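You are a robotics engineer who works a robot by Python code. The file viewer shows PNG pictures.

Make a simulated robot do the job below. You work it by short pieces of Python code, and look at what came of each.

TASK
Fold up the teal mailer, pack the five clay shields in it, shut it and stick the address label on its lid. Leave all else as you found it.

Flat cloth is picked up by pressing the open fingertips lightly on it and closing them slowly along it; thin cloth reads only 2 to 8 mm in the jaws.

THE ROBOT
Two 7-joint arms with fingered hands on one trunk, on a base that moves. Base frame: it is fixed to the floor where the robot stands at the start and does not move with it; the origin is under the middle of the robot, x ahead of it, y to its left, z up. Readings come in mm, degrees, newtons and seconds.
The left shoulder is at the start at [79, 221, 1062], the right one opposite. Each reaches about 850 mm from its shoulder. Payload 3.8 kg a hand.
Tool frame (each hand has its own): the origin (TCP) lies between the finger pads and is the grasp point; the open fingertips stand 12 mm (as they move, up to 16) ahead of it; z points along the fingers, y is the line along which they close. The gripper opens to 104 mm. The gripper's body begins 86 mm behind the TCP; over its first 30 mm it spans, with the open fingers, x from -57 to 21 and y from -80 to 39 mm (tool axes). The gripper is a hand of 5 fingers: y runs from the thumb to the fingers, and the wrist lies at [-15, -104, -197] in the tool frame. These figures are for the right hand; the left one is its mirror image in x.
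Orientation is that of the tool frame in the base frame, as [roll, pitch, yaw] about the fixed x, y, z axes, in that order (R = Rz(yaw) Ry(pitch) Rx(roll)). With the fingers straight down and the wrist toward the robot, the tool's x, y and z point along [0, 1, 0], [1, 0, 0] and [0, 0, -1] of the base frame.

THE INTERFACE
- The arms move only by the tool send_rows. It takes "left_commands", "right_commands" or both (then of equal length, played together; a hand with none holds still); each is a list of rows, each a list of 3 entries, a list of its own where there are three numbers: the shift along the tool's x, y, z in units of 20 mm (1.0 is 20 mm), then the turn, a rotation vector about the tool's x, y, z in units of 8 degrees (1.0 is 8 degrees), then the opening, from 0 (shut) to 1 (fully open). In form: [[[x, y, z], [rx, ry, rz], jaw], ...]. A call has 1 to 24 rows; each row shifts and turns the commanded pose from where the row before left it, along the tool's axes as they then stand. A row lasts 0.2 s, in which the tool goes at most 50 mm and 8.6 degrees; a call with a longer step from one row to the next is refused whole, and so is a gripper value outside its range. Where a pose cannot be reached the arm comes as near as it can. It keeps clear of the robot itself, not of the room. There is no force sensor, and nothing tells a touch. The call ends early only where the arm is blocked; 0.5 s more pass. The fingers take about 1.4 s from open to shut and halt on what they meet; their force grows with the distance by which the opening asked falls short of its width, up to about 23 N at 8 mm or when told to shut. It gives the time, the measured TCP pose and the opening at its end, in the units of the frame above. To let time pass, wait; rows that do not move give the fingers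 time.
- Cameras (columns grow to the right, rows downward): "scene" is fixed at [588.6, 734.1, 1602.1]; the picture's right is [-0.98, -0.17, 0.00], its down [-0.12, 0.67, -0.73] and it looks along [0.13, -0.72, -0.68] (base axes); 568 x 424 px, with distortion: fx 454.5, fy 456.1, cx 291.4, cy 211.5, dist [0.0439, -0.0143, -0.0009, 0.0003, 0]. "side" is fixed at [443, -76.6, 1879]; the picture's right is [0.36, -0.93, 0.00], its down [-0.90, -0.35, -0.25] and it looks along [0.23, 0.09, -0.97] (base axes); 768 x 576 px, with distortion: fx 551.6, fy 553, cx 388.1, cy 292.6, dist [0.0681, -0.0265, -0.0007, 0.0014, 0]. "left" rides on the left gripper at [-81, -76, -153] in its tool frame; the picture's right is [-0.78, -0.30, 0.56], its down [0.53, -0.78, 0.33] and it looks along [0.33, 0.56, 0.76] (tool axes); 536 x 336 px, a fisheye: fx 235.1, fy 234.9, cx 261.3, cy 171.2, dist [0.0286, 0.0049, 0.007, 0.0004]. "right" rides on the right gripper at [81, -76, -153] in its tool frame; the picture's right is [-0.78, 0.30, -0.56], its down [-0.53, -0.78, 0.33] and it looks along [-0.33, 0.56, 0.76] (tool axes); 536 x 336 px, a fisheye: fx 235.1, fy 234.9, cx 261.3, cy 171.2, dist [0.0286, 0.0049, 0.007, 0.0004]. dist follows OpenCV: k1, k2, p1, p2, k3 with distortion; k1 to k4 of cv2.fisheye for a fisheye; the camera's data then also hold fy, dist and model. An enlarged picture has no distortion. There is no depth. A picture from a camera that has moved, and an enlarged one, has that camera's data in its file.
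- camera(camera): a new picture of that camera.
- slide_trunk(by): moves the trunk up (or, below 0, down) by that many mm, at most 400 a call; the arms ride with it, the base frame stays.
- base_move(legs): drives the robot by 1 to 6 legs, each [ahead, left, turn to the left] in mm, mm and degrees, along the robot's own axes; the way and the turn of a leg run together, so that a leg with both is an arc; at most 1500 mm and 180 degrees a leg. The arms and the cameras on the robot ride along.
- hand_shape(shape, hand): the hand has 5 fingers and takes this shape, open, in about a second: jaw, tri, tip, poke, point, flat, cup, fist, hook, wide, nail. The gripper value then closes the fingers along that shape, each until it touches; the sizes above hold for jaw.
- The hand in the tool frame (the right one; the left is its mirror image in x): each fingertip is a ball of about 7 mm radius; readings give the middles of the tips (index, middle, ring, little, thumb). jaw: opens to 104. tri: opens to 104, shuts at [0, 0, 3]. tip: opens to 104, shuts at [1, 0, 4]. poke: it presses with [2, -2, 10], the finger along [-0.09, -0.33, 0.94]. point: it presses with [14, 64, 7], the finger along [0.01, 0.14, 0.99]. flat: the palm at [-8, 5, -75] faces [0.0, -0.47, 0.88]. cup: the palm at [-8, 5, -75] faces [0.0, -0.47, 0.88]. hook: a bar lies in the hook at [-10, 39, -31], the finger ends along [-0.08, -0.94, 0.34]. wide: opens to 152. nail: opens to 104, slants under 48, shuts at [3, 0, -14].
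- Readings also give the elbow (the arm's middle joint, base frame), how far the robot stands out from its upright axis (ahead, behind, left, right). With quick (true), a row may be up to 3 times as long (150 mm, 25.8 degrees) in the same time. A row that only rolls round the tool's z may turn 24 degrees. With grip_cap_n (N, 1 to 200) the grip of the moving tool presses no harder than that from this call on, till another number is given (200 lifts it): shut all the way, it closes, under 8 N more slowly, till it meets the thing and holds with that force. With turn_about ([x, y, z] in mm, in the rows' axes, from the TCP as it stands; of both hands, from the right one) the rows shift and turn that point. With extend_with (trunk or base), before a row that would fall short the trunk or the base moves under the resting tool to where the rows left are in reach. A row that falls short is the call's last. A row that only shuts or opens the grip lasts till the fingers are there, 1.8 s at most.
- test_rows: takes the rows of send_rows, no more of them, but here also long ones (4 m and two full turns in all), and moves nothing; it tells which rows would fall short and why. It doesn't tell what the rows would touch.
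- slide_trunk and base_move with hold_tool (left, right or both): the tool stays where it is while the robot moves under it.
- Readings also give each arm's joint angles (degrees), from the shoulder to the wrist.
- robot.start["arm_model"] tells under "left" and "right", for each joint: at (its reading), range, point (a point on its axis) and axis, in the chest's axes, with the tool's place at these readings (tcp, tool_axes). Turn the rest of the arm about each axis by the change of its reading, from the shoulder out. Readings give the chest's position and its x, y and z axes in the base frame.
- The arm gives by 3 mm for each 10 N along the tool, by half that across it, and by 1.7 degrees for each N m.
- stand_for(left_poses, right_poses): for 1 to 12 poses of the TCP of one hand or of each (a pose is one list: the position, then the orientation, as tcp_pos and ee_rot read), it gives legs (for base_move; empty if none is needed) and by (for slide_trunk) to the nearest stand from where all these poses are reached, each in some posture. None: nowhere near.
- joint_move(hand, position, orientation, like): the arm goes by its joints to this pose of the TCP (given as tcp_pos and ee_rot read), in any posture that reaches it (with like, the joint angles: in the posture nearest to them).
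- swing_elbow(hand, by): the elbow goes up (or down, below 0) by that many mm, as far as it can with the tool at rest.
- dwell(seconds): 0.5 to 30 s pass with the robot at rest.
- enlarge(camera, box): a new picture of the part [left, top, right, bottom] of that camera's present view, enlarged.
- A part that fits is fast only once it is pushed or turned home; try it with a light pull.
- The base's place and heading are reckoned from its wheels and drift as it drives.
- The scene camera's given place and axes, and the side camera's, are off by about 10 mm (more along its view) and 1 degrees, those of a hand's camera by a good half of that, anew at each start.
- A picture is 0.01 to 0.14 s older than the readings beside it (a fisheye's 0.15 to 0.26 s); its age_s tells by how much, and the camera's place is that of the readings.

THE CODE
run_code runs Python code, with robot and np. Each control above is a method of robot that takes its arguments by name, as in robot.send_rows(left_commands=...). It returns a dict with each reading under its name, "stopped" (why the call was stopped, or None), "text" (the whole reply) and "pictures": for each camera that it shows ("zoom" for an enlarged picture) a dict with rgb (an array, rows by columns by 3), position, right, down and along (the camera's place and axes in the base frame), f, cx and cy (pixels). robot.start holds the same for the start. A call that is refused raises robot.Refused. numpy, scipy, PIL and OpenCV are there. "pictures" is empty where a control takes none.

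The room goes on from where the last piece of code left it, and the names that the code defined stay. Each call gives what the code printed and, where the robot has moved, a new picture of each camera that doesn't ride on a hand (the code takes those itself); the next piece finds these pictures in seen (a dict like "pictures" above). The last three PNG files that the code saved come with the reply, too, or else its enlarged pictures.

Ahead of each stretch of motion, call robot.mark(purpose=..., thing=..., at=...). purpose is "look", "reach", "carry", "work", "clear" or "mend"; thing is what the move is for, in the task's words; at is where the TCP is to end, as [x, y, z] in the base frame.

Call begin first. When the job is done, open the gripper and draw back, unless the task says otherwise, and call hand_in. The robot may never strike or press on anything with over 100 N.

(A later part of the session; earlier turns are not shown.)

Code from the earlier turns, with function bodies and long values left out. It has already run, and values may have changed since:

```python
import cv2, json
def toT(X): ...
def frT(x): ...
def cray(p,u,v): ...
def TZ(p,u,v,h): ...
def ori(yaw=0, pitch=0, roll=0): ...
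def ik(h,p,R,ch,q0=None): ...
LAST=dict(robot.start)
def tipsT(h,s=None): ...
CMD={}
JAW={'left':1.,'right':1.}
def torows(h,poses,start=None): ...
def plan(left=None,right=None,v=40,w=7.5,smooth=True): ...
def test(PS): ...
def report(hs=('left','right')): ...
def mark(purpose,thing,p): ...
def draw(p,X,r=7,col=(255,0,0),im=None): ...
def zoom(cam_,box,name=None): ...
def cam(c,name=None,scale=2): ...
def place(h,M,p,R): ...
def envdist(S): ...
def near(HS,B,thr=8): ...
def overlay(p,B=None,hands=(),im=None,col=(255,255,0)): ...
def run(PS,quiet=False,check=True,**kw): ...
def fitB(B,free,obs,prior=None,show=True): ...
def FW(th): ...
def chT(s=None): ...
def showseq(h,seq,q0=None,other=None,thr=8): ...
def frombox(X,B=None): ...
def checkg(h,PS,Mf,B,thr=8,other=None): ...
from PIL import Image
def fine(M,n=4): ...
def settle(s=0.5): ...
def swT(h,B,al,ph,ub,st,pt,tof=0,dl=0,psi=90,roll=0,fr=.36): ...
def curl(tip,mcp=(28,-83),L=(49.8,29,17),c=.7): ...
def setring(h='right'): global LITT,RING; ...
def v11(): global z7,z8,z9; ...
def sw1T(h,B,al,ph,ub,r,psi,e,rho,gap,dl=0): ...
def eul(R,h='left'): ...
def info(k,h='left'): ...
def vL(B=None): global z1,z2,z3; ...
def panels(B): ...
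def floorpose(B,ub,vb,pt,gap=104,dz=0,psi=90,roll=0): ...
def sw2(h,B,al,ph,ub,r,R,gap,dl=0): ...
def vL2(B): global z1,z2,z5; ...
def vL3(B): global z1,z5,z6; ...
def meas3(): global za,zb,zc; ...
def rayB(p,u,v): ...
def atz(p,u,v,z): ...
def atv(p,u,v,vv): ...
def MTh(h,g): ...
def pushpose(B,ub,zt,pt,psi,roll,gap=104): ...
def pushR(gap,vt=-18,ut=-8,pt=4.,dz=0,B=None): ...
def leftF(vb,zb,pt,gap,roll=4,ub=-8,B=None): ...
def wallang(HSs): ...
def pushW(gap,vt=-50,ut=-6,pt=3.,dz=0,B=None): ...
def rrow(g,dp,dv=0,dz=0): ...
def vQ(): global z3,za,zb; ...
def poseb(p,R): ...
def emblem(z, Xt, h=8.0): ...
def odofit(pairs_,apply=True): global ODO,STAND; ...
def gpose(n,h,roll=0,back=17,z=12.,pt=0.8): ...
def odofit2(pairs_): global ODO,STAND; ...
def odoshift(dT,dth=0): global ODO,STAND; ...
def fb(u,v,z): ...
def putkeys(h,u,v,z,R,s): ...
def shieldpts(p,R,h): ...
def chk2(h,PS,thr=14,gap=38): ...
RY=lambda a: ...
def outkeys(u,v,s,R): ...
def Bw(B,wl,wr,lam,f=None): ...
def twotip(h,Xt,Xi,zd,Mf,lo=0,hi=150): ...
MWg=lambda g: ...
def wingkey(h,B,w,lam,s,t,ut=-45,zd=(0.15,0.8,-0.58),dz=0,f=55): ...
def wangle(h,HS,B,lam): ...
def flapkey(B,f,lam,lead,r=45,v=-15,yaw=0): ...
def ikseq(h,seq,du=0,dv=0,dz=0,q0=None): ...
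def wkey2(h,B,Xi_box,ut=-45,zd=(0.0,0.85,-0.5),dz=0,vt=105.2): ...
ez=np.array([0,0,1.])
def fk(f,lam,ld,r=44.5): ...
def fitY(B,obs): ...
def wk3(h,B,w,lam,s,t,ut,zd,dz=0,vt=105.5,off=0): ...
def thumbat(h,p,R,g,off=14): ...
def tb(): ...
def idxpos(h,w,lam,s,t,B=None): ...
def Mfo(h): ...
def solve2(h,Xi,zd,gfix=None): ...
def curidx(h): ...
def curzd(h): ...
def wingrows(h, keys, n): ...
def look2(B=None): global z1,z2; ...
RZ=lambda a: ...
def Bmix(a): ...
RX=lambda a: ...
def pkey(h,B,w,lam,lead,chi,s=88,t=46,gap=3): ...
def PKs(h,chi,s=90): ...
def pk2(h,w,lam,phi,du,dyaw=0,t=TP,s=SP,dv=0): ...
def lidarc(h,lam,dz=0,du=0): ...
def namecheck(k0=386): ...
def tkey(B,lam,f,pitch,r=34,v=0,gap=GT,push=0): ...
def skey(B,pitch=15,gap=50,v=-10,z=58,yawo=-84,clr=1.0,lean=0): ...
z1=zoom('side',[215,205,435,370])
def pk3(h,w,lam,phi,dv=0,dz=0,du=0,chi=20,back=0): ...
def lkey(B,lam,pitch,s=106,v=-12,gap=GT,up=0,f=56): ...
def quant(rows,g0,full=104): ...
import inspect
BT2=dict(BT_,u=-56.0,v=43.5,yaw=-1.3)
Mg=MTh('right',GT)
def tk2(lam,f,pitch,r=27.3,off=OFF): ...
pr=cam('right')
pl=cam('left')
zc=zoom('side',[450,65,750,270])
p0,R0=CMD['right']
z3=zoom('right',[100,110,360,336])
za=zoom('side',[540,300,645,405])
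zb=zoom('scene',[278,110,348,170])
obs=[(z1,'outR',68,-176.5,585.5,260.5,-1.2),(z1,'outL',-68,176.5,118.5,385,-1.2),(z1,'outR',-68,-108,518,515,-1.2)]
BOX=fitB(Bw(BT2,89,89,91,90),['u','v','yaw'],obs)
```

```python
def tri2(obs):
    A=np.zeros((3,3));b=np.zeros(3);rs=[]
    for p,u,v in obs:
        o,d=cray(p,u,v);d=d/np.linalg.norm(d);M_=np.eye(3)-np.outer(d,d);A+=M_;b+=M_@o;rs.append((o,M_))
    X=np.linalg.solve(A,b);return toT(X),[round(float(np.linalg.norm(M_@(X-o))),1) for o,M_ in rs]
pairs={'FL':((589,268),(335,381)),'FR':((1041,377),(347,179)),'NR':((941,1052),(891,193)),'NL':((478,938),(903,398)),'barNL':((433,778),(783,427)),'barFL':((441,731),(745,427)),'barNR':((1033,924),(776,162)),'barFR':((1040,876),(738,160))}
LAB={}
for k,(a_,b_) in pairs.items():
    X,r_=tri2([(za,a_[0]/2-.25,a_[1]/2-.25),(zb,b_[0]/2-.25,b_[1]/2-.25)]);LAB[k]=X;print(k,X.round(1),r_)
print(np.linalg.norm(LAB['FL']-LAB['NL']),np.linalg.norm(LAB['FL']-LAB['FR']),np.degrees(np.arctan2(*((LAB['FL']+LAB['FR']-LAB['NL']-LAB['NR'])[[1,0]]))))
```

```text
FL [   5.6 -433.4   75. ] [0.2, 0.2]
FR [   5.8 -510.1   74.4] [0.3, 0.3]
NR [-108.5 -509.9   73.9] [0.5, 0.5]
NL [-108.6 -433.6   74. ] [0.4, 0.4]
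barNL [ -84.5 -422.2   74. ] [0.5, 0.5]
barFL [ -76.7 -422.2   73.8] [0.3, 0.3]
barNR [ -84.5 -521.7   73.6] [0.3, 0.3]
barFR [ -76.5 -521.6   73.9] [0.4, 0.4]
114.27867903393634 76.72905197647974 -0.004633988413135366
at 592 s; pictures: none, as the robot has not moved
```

```python
Hc=cv2.getPerspectiveTransform(np.float32([[733,823],[1027,889],[945,1025],[664,959]]),np.float32([[68,109.3],[68,-109.3],[-68,-109.3],[-68,109.3]]))
lc=cv2.perspectiveTransform(np.float32([[[849,862],[950,884],[887,998],[787,975]]]),Hc)[0];print(lc,lc.mean(0))
print(envdist(np.array([[-97,-471,60,1.]])))
M0=MTh('right',0)
for k in('thumb','index','middle'):print(k,M0[k][::2].round(1).tolist())
BOX=Bw(BOX,89,89,91.2,90)
seq=[(np.array([-135,10,125.]),ori(0,18,0),Mg,BOX),(np.array([-160,-230,115.]),ori(0,55,0),Mg,BOX),(np.array([-150,-471.7,75.]),ori(0,88,0),Mg,BOX),(np.array([-101,-471.7,74.5]),ori(0,88,0),Mg,BOX),(np.array([-130,-471.7,110]),ori(0,88,0),M0,BOX),(np.array([-130,-230,130]),ori(0,82,0),M0,BOX),(frombox([-50,-25,120],BOX),ori(BOX['yaw'],76,0),M0,BOX),(frombox([-48,-25,92],BOX),ori(BOX['yaw'],74,0),M0,BOX)]
for it in seq:
    pass
qq=LAST['right_joint angles']
for it in seq:
    p,R,M,B=it;qq,e,pts,m_=ik('right',p,R,chT(),qq);print(np.round(p),np.round(qq),np.round(e,1),'margin',round(m_),'pts',np.round(pts).tolist(),near(place('right',fine(M,2),p,R),B,25))
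```

```text
[[ 56.9  17.3]
 [ 57.5 -57.5]
 [-55.8 -59.6]
 [-56.2  17.5]] [  0.6 -20.6]
{'table': array([59.]), 'apron': array([85.]), 'oven': array([804.2]), 'cab': array([764.4]), 'disp': array([11.]), 'wallR': array([126.]), 'wallB': array([474.]), 'shields': array([95.8]), 'yellow': array([280.1]), 'card': array([290.2])}
thumb [[4.0, -22.0, -92.0, 15.0], [3.6, -24.8, -83.6, 14.4], [3.2, -27.6, -75.2, 13.8], [2.8, -30.4, -66.8, 13.2], [2.4, -33.2, -58.4, 12.6], [2.0, -36.0, -50.0, 12.0], [1.9, -35.0, -45.6, 11.7], [1.7, -33.0, -36.7, 11.2], [1.4, -31.0, -27.8, 10.6], [1.2, -29.0, -18.9, 10.1], [1.0, -27.0, -10.0, 9.5], [0.8, -22.2, -6.8, 9.0], [0.2, -12.8, -0.2, 8.0]]
index [[12.0, 26.0, -82.0, 10.0], [11.7, 27.2, -73.2, 9.9], [11.5, 28.3, -64.3, 9.8], [11.2, 29.5, -55.5, 9.8], [10.9, 30.7, -46.7, 9.7], [10.7, 31.8, -37.8, 9.6], [10.4, 33.0, -29.0, 9.5], [10.3, 30.4, -24.6, 9.3], [9.7, 25.2, -15.8, 8.9], [9.1, 20.0, -7.0, 8.5], [9.0, 15.7, -3.3, 8.1], [8.6, 7.0, 4.0, 7.3]]
middle [[-10.0, 28.0, -84.0, 10.0], [-10.0, 30.2, -75.4, 9.9], [-10.0, 32.3, -66.8, 9.8], [-10.0, 34.5, -58.2, 9.8], [-9.9, 36.6, -49.5, 9.7], [-9.9, 38.8, -40.9, 9.6], [-9.9, 40.9, -32.3, 9.5], [-9.8, 42.0, -28.0, 9.5], [-9.7, 35.7, -20.3, 9.2], [-9.5, 29.3, -12.7, 8.8], [-9.3, 23.0, -5.0, 8.5], [-9.2, 17.7, -2.0, 8.1], [-9.0, 7.0, 4.0, 7.3]]
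[-135.   10.  125.] [ 88.  30. -90. 126.  24. -95.  92.] [0. 0.] margin 18 pts [[-556.0, -141.0, 331.0], [-556.0, -210.0, 331.0], [-483.0, -255.0, 316.0], [-296.0, -334.0, 278.0], [-276.0, -227.0, 275.0], [-295.0, -5.0, 280.0], [-250.0, -5.0, 249.0]] {}
[-160. -230.  115.] [ 34.  86. -72. 142. -55. -67. 116.] [0. 0.] margin 2 pts [[-556.0, -141.0, 331.0], [-556.0, -210.0, 331.0], [-554.0, -298.0, 325.0], [-529.0, -500.0, 290.0], [-471.0, -429.0, 231.0], [-382.0, -245.0, 143.0], [-327.0, -245.0, 144.0]] {}
[-150. -472.   75.] [ 27.  80. -76.  86. -93. -93. 171.] [1.7 2.8] margin 1 pts [[-556.0, -141.0, 331.0], [-556.0, -210.0, 331.0], [-552.0, -296.0, 316.0], [-526.0, -492.0, 256.0], [-470.0, -510.0, 165.0], [-351.0, -486.0, -22.0], [-306.0, -486.0, 9.0]] {}
[-101. -472.   74.] [ 41.  74. -85.  79. -91. -88. 171.] [2.6 4.3] margin 1 pts [[-556.0, -141.0, 331.0], [-556.0, -210.0, 331.0], [-544.0, -295.0, 311.0], [-499.0, -484.0, 241.0], [-435.0, -504.0, 155.0], [-302.0, -486.0, -23.0], [-257.0, -486.0, 9.0]] {'thumb/disp': 6.9, 'middle/disp': 20.4, 'index/disp': 20.4}
[-130. -472.  110.] [ 25.  83. -68.  91. -92. -87. 171.] [1.2 2. ] margin 1 pts [[-556.0, -141.0, 331.0], [-556.0, -210.0, 331.0], [-554.0, -297.0, 321.0], [-531.0, -497.0, 274.0], [-466.0, -514.0, 188.0], [-331.0, -486.0, 12.0], [-286.0, -487.0, 44.0]] {}
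[-130 -230  130] [ 11.  67. -50. 122. -91. -72. 129.] [0. 0.] margin 22 pts [[-556.0, -141.0, 331.0], [-556.0, -210.0, 331.0], [-556.0, -291.0, 296.0], [-534.0, -470.0, 196.0], [-465.0, -410.0, 136.0], [-340.0, -245.0, 54.0], [-292.0, -245.0, 81.0]] {}
[-110.   21.  120.] [ 22.  18. -62. 107. -93. -65.  93.] [0. 0.] margin 37 pts [[-556.0, -141.0, 331.0], [-556.0, -210.0, 331.0], [-538.0, -238.0, 250.0], [-481.0, -277.0, 55.0], [-425.0, -185.0, 40.0], [-327.0, 14.0, 66.0], [-276.0, 12.0, 88.0]] {'thumb/front': 18.2, 'thumb/lid': 20.7, 'thumb/tuck': 20.7}
[-108.   21.   92.] [ 21.  18. -62. 104. -93. -66.  96.] [0. 0.] margin 40 pts [[-556.0, -141.0, 331.0], [-556.0, -210.0, 331.0], [-539.0, -237.0, 249.0], [-484.0, -275.0, 54.0], [-427.0, -185.0, 33.0], [-326.0, 14.0, 46.0], [-275.0, 12.0, 66.0]] {'thumb/front': -9.1, 'thumb/lid': -6.7, 'thumb/tuck': -6.7, 'index/lid': 23.8, 'middle/lid': 23.8}
at 592 s; pictures: none, as the robot has not moved
```

```python
for yaw in (0,-10,-20):
  for pitch in (88,):
    keys=[(np.array([-118,5,118.]),ori(yaw*.2,16,0),JAW['right'],25),(np.array([-110,-220,112.]),ori(yaw*.6,58,0),JAW['right'],42),(np.array([-135,-430,82.]),ori(yaw,pitch-3,0),JAW['right'],42),(np.array([-135,-471.7,75.]),ori(yaw,pitch,0),JAW['right'],20),(np.array([-101,-471.7,74.5]),ori(yaw,pitch,0),JAW['right'],15)]
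    PS=plan(right=keys);print(yaw,pitch,len(PS['right']))
    rows=torows('right',PS['right'][:24]);t=robot.test_rows(right_commands=rows);print(t['text'][:600])
```

```text
0 88 18
right hand would fall short: row 16 (row 16: joint 7 at its end (1 is at the shoulder); short by 7.0 mm and 1.0 degrees; another posture of the arm reaches the last pose; with extend_with the robot looks for a place from which the rows are in reach)
right fingertips at the last pose, as now bent (base frame): [[662.0, -385.0, 901.0], [665.0, -403.0, 901.0], [607.0, -426.0, 869.0], [602.0, -438.0, 869.0], [661.0, -394.0, 846.0]]
-10 88 18
every row is in reach
right fingertips at the last pose, as now bent (base frame): [[663.0, -386.0, 901.0], [663.0, -404.0, 901.0], [602.0, -417.0, 869.0], [595.0, -428.0, 869.0], [660.0, -395.0, 846.0]]
-20 88 18
every row is in reach
right fingertips at the last pose, as now bent (base frame): [[665.0, -387.0, 901.0], [661.0, -404.0, 901.0], [599.0, -407.0, 869.0], [591.0, -416.0, 869.0], [660.0, -395.0, 846.0]]
at 592 s; pictures: scene, side
```

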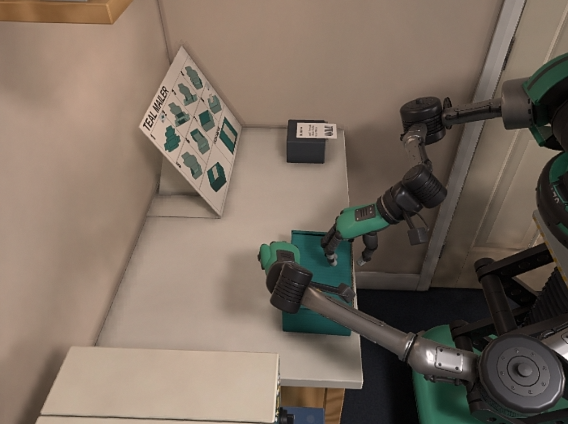

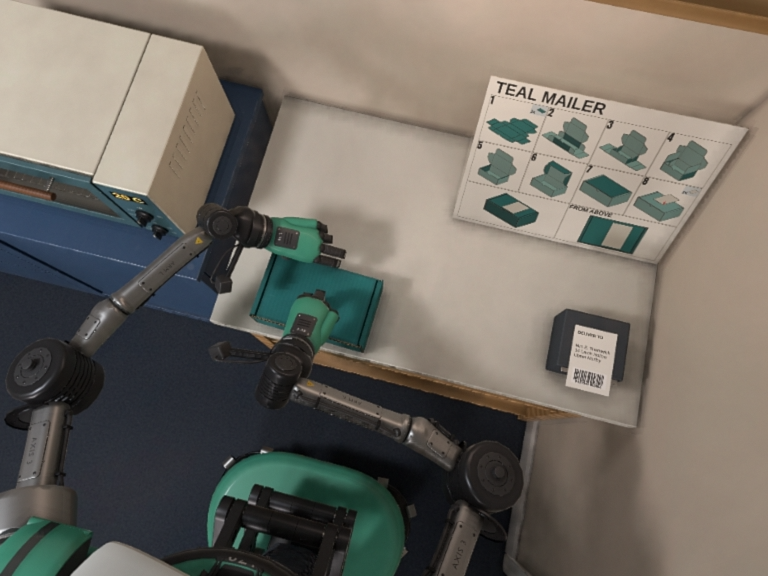

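```python
for yaw in (-12,-20):
    keys=[(np.array([-118,5,118.]),ori(yaw*.2,16,0),JAW['right'],25),(np.array([-110,-220,112.]),ori(yaw*.6,58,0),JAW['right'],42),(np.array([-135,-430,82.]),ori(yaw,85,0),JAW['right'],42),(np.array([-135,-471.7,75.]),ori(yaw,88,0),JAW['right'],20),(np.array([-101,-471.7,74.5]),ori(yaw,88,0),JAW['right'],15)]
    PS=plan(right=keys);qq=LAST['right_joint angles'];print(yaw)
    for i,(p,R,j) in enumerate(PS['right']):
        qq,e,pts,m_=ik('right',p,R,chT(),qq)
        if i%2: print(np.round(p),np.round(qq),np.round(e,1),'elbow',np.round(pts[3]),np.round(pts[4]))
za2=zoom('scene',[380,0,568,300]);Image.fromarray(za2['rgb']).resize((za2['rgb'].shape[1]*2,za2['rgb'].shape[0]*2),Image.LANCZOS).save('a.png')
zb2=zoom('side',[440,370,768,576]);Image.fromarray(zb2['rgb']).resize((zb2['rgb'].shape[1]*2,zb2['rgb'].shape[0]*2),Image.LANCZOS).save('b.png')
Image.fromarray(np.hstack([np.array(Image.fromarray(robot.start['pictures']['scene']['rgb']).resize((772,576))),robot.start['pictures']['side']['rgb']])).save('c.png')
```

```text
-12
[-118.    7.  118.] [ 92.  30. -93. 121.  29. -92.  94.] [0. 0.] elbow [-291. -330.  297.] [-265. -225.  288.]
[-116.  -58.  117.] [ 50.  37. -64. 132. -11. -92.  71.] [0. 0.] elbow [-385. -368.  152.] [-343. -268.  168.]
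[-112. -143.  115.] [  8.  36. -32. 137. -36. -63.  60.] [0. 0.] elbow [-538. -368.   84.] [-458. -296.   99.]
[-110. -228.  112.] [-12.  37. -13. 133. -61. -40.  83.] [0. 0.] elbow [-617. -379.   99.] [-519. -333.   89.]
[-120. -317.  101.] [-22.  49.  -5. 123. -87. -45. 123.] [0. 0.] elbow [-631. -430.  151.] [-535. -399.  110.]
[-133. -400.   87.] [-15.  71. -22. 109. -90. -74. 146.] [0. 0.] elbow [-576. -483.  226.] [-500. -466.  149.]
[-135. -456.   78.] [ -8.  71. -30.  95. -95. -81. 157.] [0. 0.] elbow [-565. -481.  217.] [-493. -483.  136.]
[-129. -472.   75.] [ -3.  70. -34.  90. -96. -82. 161.] [0. 0.] elbow [-558. -478.  211.] [-486. -486.  129.]
[-101. -472.   74.] [  7.  68. -41.  86. -95. -79. 161.] [0. 0.] elbow [-540. -473.  201.] [-465. -483.  123.]
-20
[-118.    7.  118.] [ 94.  29. -94. 121.  30. -93.  96.] [0. 0.] elbow [-288. -326.  303.] [-263. -220.  293.]
[-116.  -58.  117.] [ 50.  35. -65. 131. -12. -95.  71.] [0. 0.] elbow [-381. -358.  148.] [-340. -258.  165.]
[-112. -142.  115.] [  5.  27. -30. 136. -41. -63.  54.] [0. 0.] elbow [-550. -328.   62.] [-466. -262.   84.]
[-110. -226.  112.] [-10.  32. -16. 132. -63. -45.  79.] [0. 0.] elbow [-613. -359.   85.] [-515. -311.   79.]
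[-119. -315.  101.] [-19.  43.  -7. 124. -85. -47. 113.] [0. 0.] elbow [-634. -405.  125.] [-535. -372.   92.]
[-133. -399.   87.] [-17.  62. -16. 110. -91. -70. 136.] [0. 0.] elbow [-597. -463.  187.] [-514. -441.  121.]
[-135. -456.   78.] [-12.  63. -22.  98. -95. -78. 148.] [0. 0.] elbow [-582. -466.  189.] [-503. -462.  114.]
[-129. -472.   75.] [ -7.  63. -25.  93. -95. -79. 151.] [0. 0.] elbow [-572. -465.  186.] [-495. -468.  110.]
[-101. -472.   74.] [  2.  62. -31.  88. -95. -77. 151.] [0. 0.] elbow [-552. -460.  177.] [-472. -464.  104.]
at 592 s; pictures: a.png, b.png, c.png
```

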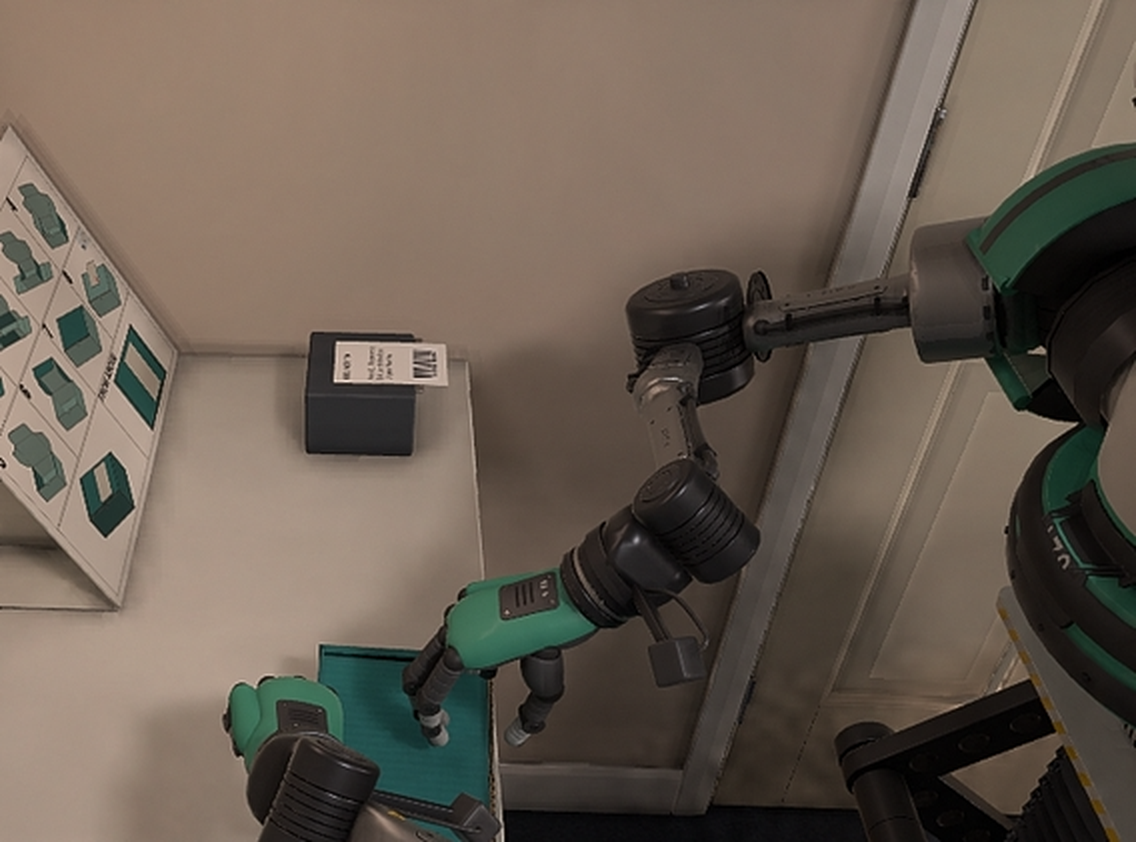

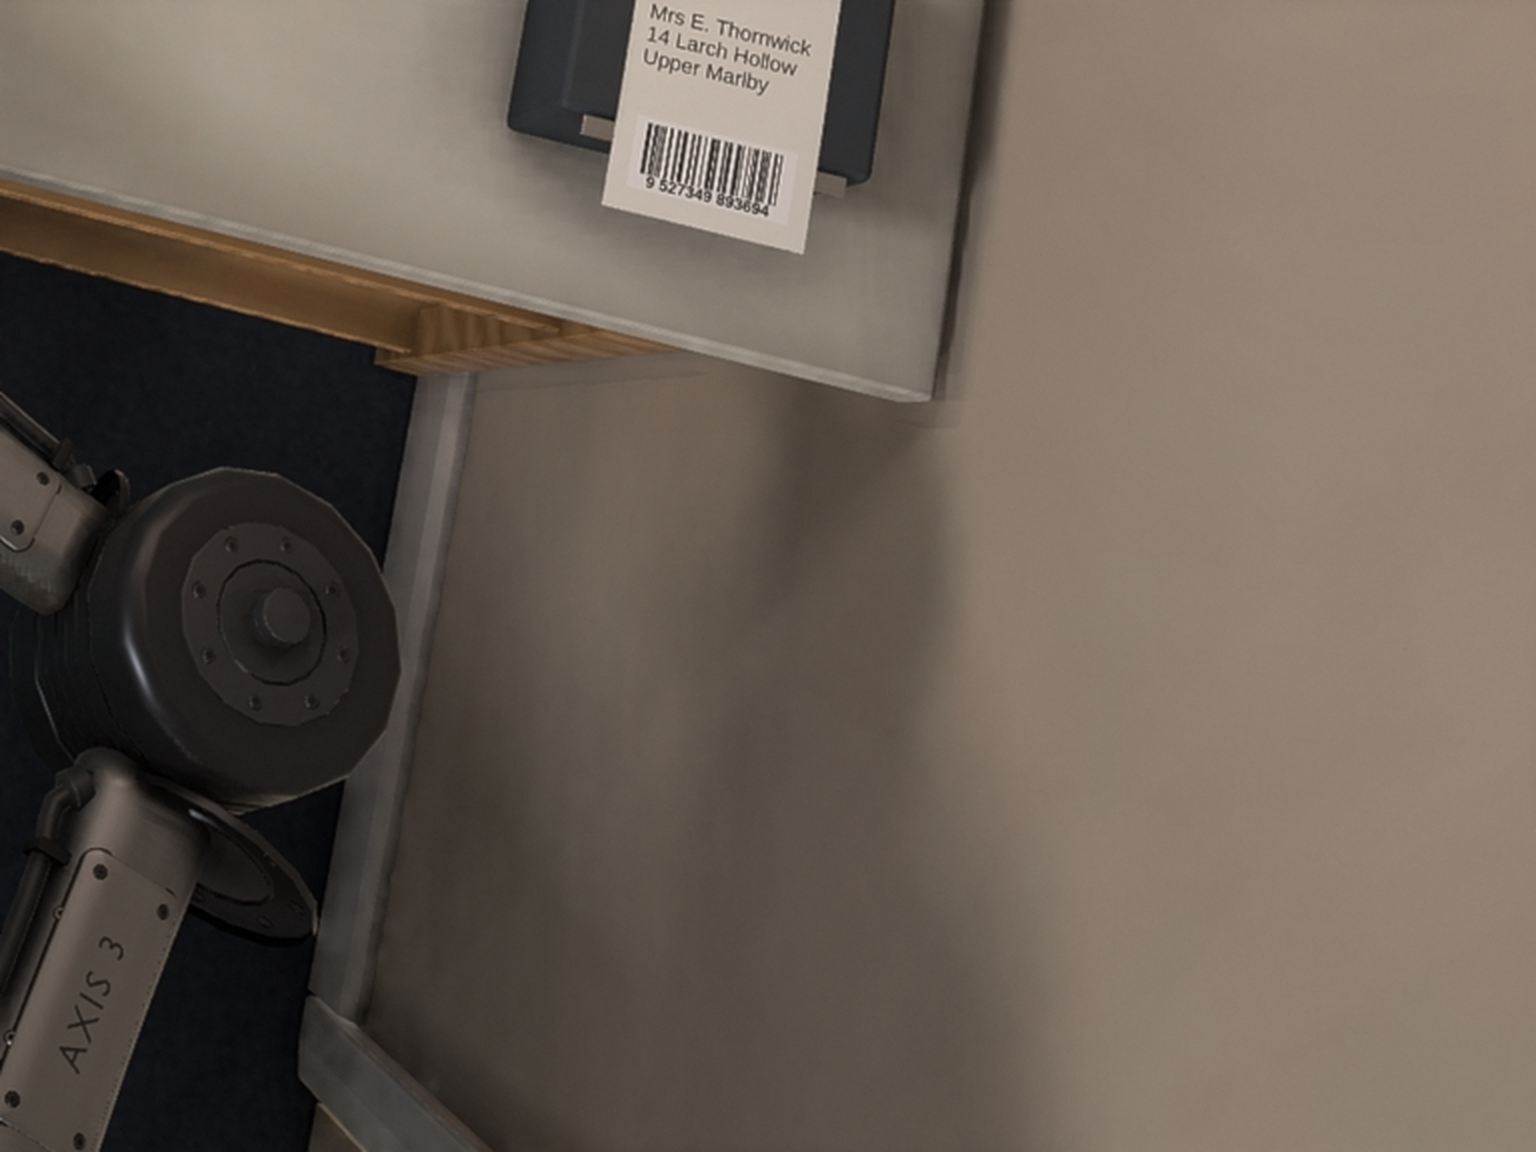

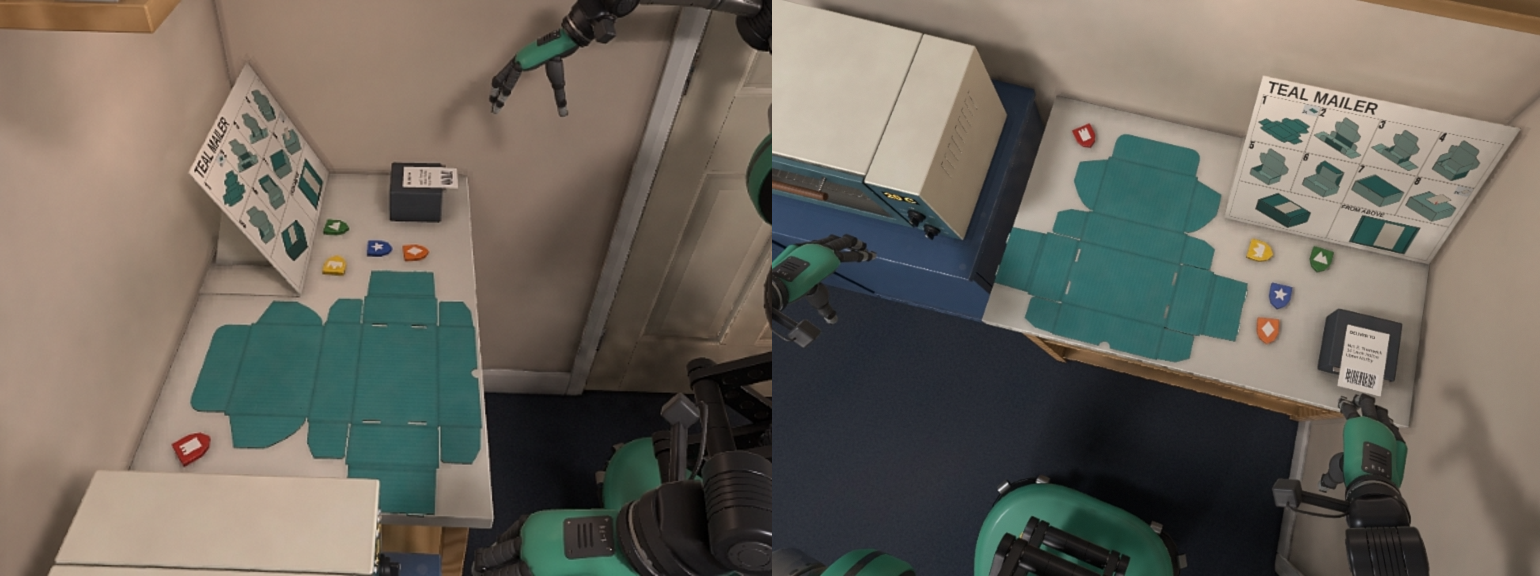

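```python
LV=-20.6;YP=-15
ML=MTh('left',40)
def lpress(u,z,yawo=-90,pitch=2.3,v=LV,gap=40):
    R=ori(BOX['yaw']+yawo,pitch,0);M=MTh('left',gap);mx=np.array([-1,1,1])
    c=((M['index'][-1,:3]+M['middle'][-1,:3])/2+M['thumb'][-1,:3])/2*mx
    return frombox([u,v,z+7.4],BOX)-R@c,R,M,BOX
showseq('left',[lpress(85,105),lpress(46,69),lpress(15,68),lpress(-15,67),lpress(-45,66.5)],thr=6)
for k in('thumb','index','middle'):print(k,place('left',ML,*lpress(46,69)[:2])[k][-1].round(1))
pL0,RL0=CMD['left'];hov=lpress(90,108)
kl=[(pL0+np.array([8,0,18.]),RL0,JAW['left'],12),(hov[0],hov[1],40/104,12)]
Rp=ori(YP,88,0)
cpin=np.array([0,0,3.5])
PINCH=np.array([-97.5,-471.7,74.3]);Pp=PINCH-Rp@cpin
Ppre=Pp-36*(Rp@ez)*[1,1,0]
kr=[(np.array([-118,5,118.]),ori(YP*.2,16,0),JAW['right'],25),(np.array([-110,-220,112.]),ori(YP*.6,58,0),JAW['right'],42),(np.array([-135,-410,84.]),ori(YP,85,0),JAW['right'],42),(Ppre,Rp,JAW['right'],25)]
PS=plan(left=kl,right=kr);test(PS)
checkg('left',PS,lambda j:fine(MTh('left',j*104),2),BOX,thr=12);checkg('right',PS,lambda j:fine(MTh('right',j*104),2),BOX,thr=25)
print(Pp,Ppre)
```

```text
[ 25.  20. 116.] [ 94.  10. -81.  37. -63.  75. 110.] e 0 d 607 oth None {}
[-14.  21.  80.] [ 90.  21. -84.  58. -64.  67. 117.] e 0 d 571 oth None {'thumb/lid': 0.1, 'middle/lid': 0.9, 'index/lid': 1.5, 'middle/back': 5.8}
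[-45.  22.  79.] [ 91.  27. -87.  70. -65.  63. 122.] e 0 d 541 oth None {'thumb/lid': -0.3, 'middle/lid': 0.5, 'index/lid': 1.1}
[-75.  23.  78.] [ 91.  32. -88.  81. -66.  59. 127.] e 0 d 512 oth None {'thumb/lid': -0.7, 'middle/lid': 0.2, 'index/lid': 0.7}
[-104.   25.   77.] [ 92.  37. -90.  90. -68.  57. 132.] e 0 d 482 oth None {'thumb/lid': -0.5, 'middle/lid': 0.3, 'index/lid': 0.9, 'index/tuck': 5.8}
thumb [-12.5  49.   75.9   7.5]
index [-23.2  -5.7  77.    7.3]
middle [-5.6 -6.4 76.8  7.3]
left 15 rows: every row is in reach
left fingertips at the last pose, as now bent (base frame): [[723.0, 76.0, 917.0], [739.0, 79.0, 917.0], [752.0, 122.0, 975.0], [762.0, 124.0, 981.0], [726.0, 143.0, 915.0]]
right 15 rows: every row is in reach
right fingertips at the last pose, as now bent (base frame): [[629.0, -381.0, 901.0], [626.0, -398.0, 901.0], [565.0, -406.0, 869.0], [557.0, -416.0, 868.0], [625.0, -389.0, 846.0]]
left 15 rows {'index/back': (3.2, 0), 'index/lid': (3.2, 0), 'thumb/back': (3.4, 0), 'thumb/lid': (3.4, 0)}
right 15 rows {'thumb/outR': (23.9, 3), 'thumb/spR': (25.0, 3)}
[-100.9 -470.8   74.4] [-135.6 -461.5   74.4]
at 592 s; pictures: scene, side
```

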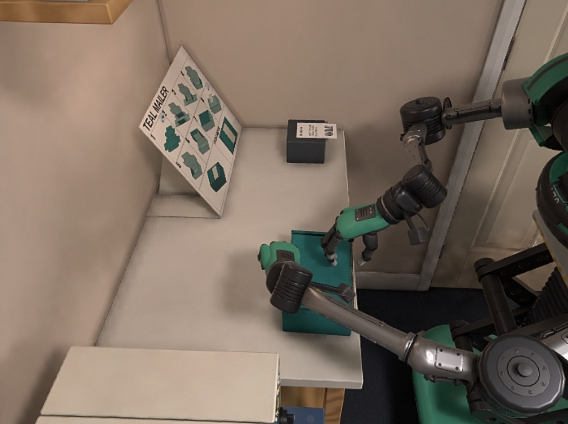

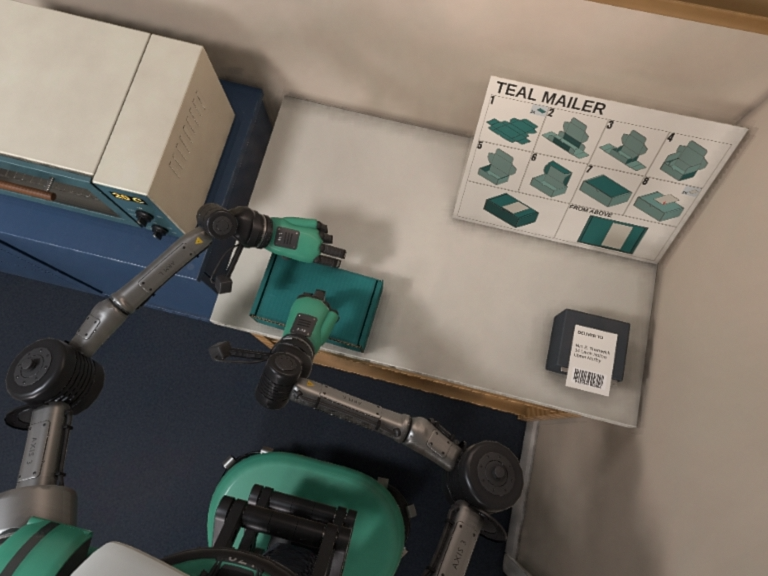

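```python
hov=lpress(84,110,v=-5)
kl=[(pL0+np.array([6,0,20.]),RL0,JAW['left'],12),(hov[0],hov[1],40/104,12)]
PS=plan(left=kl,right=kr)
PS['left']=[(p,R,(JAW['left'] if i<7 else 40/104)) for i,(p,R,j) in enumerate(PS['left'])]
checkg('left',PS,lambda j:fine(MTh('left',j*104),2),BOX,thr=12)
mark('reach','address label',Ppre)
run(PS,grip_cap_n=12)
settle()
pr=cam('right');Image.fromarray(pr['rgb']).resize((1072,672),Image.LANCZOS).save('a.png')
zb=zoom('scene',[278,105,398,195]);Image.fromarray(zb['rgb']).resize((zb['rgb'].shape[1]*2,zb['rgb'].shape[0]*2),Image.LANCZOS).save('b.png')
za=zoom('side',[520,300,680,460]);Image.fromarray(za['rgb']).resize((za['rgb'].shape[1]*2,za['rgb'].shape[0]*2),Image.LANCZOS).save('c.png')
```

```text
left 15 rows {'index/back': (2.6, 0), 'index/lid': (2.6, 0), 'thumb/back': (2.7, 0), 'thumb/lid': (2.7, 0)}
left tcp [ 26.1  36.  121.2] err [1.1 0.8 0.5] rot err [-0.1  0.  -0.1] gap 39.2 q [ 92.  12. -74.  39. -70.  78. 111.] elbow [-265.  261.  303.]
   tips [[17.3, 9.2, 118.1], [33.3, 8.6, 117.9], [51.4, 44.0, 176.8], [62.7, 46.0, 183.0], [27.7, 64.4, 117.1]]
right tcp [-139.  -463.4   72.8] err [-3.4 -1.9 -1.6] rot err [-0.3  0.2 -0.1] gap 40.2 q [  54.   76. -105.   93.  -77. -100.  157.] elbow [-497. -487.  257.]
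   tips [[-131.6, -456.2, 99.7], [-136.2, -472.1, 100.5], [-198.9, -472.6, 68.0], [-207.8, -481.8, 66.9], [-137.6, -463.8, 44.6]]
at 596 s; pictures: scene, side, a.png, b.png, c.png
```

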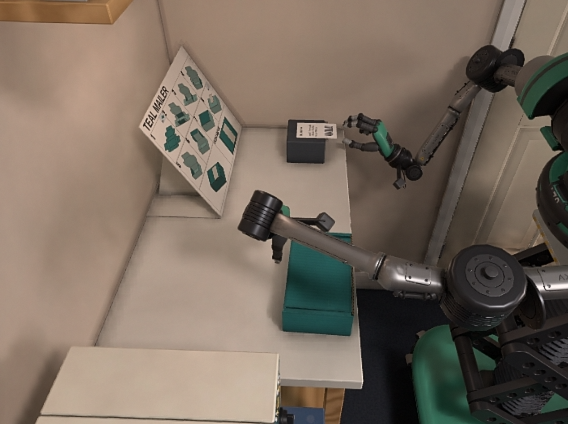

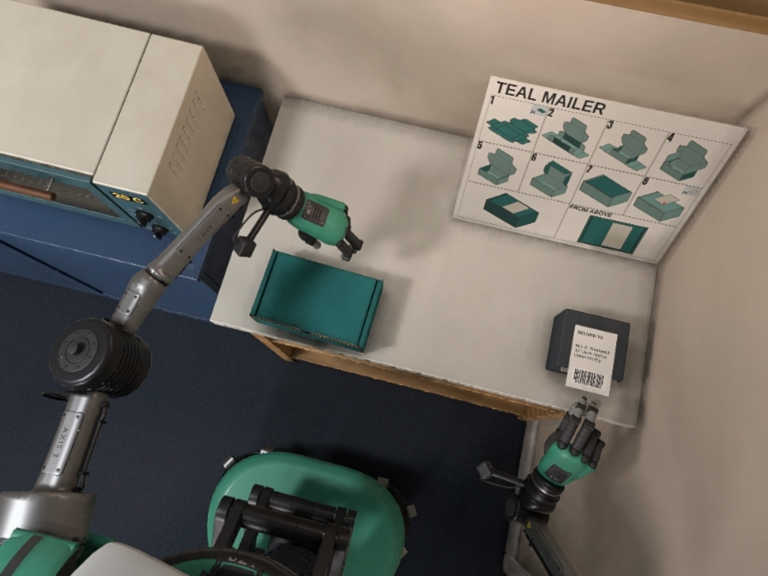

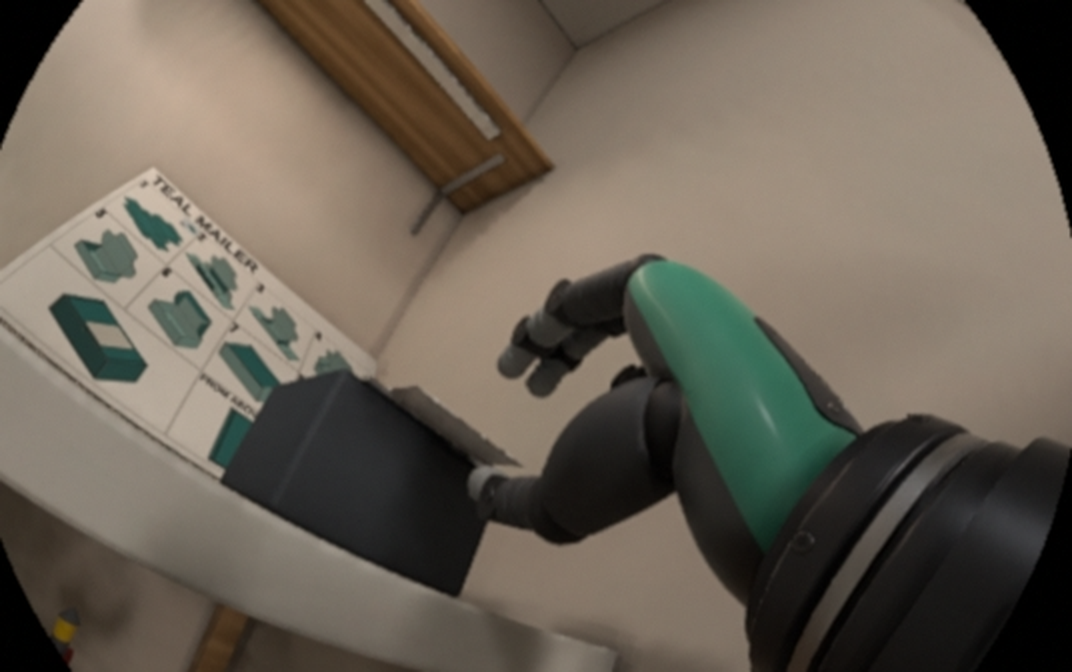

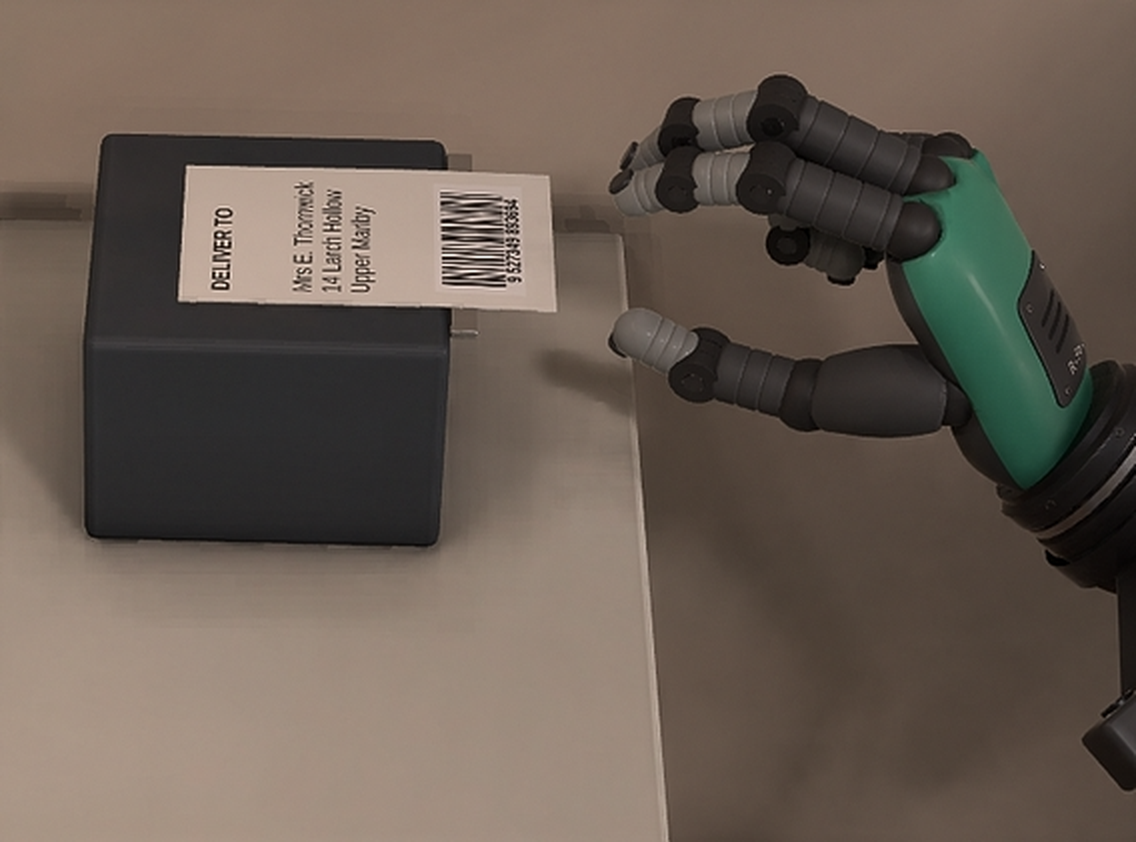

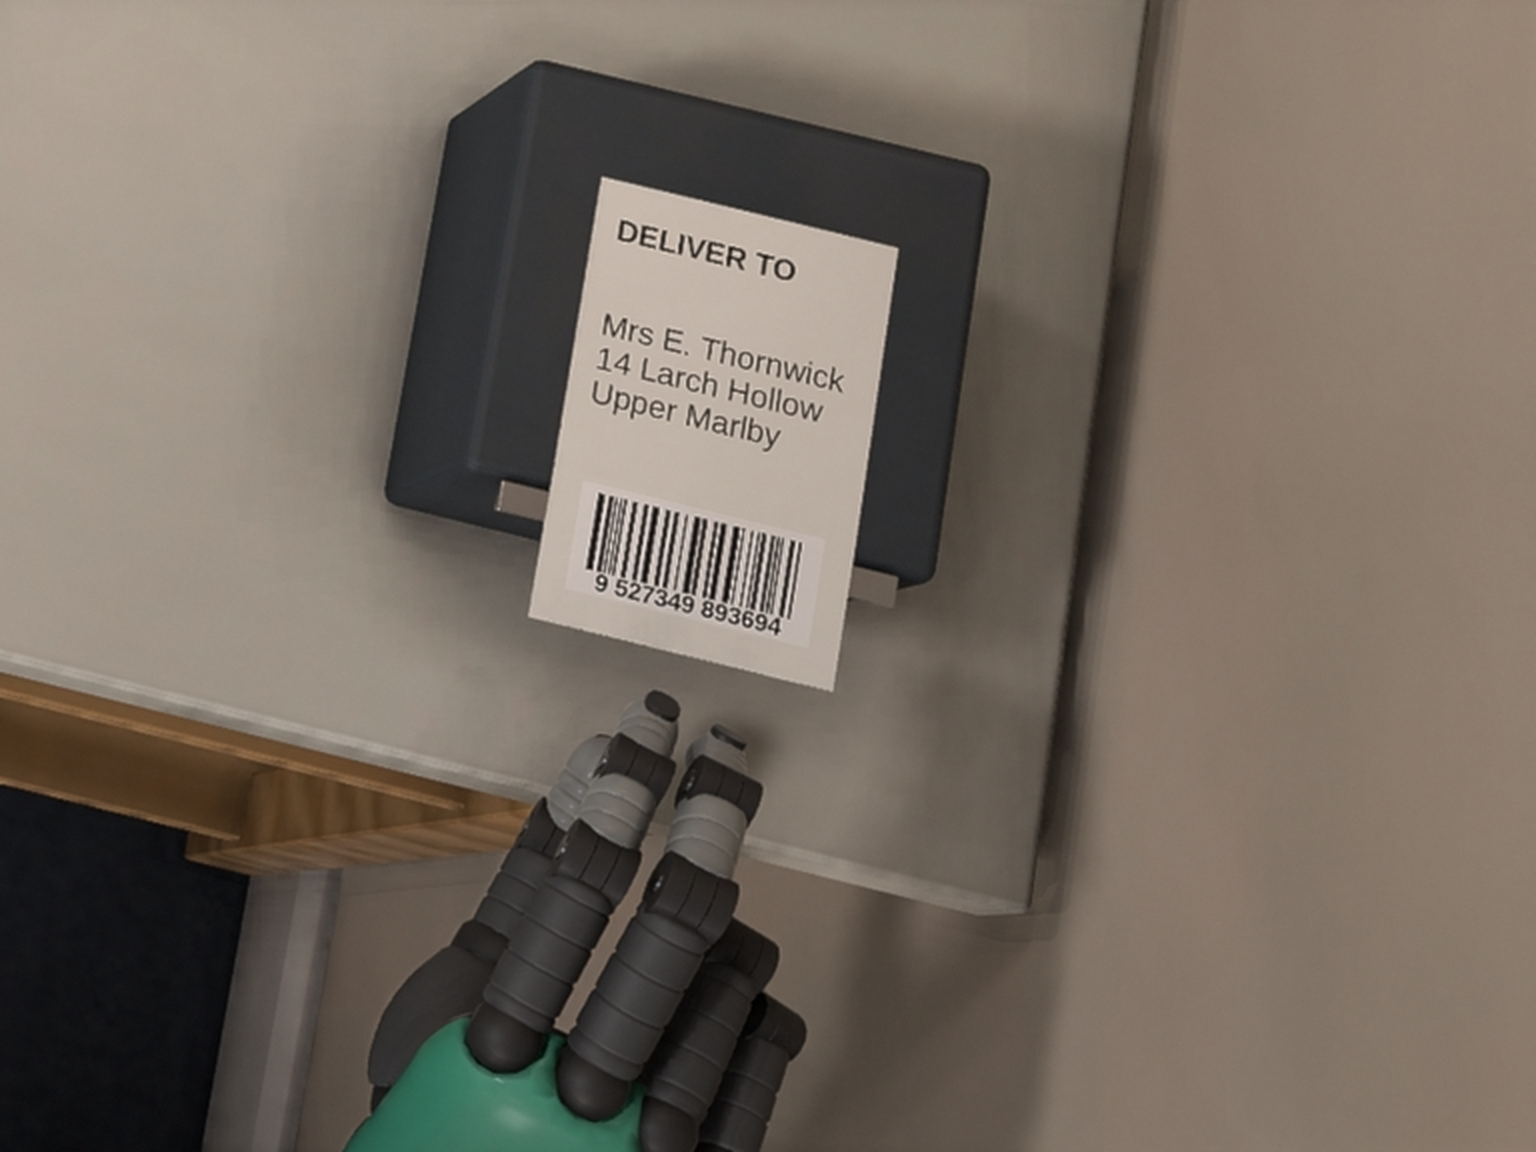

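```python
report(('right',))
tp=tipsT('right')
def dr(p,pts,r=7.3):
    im=np.ascontiguousarray(p['rgb'].copy())
    for X in pts: draw(p,frT(X),r,(255,0,0),im)
    return im
zb=zoom('scene',[325,112,375,157]);za=zoom('side',[560,370,620,420]);zr=zoom('right',[180,160,300,270])
imr=dr(zr,tp[[0,1,4]])
for k in('NL','NR','barNL','barNR'):draw(zr,frT(LAB[k]),1,(0,255,0),imr)
Image.fromarray(dr(zb,tp[[0,1,4]])).resize((zb['rgb'].shape[1]*2,zb['rgb'].shape[0]*2),Image.LANCZOS).save('a.png')
Image.fromarray(dr(za,tp[[0,1,4]])).save('b.png')
Image.fromarray(imr).resize((imr.shape[1]*2,imr.shape[0]*2),Image.LANCZOS).save('c.png')
```

```text
right tcp [-138.9 -463.2   72.8] err [-3.3 -1.7 -1.6] rot err [-0.3  0.2 -0.1] gap 40.2 q [  54.   76. -105.   93.  -77. -100.  156.] elbow [-497. -487.  257.]
   tips [[-131.5, -456.0, 99.7], [-136.1, -471.9, 100.5], [-198.8, -472.4, 68.0], [-207.6, -481.6, 66.9], [-137.5, -463.6, 44.6]]
at 596 s; pictures: a.png, b.png, c.png
```

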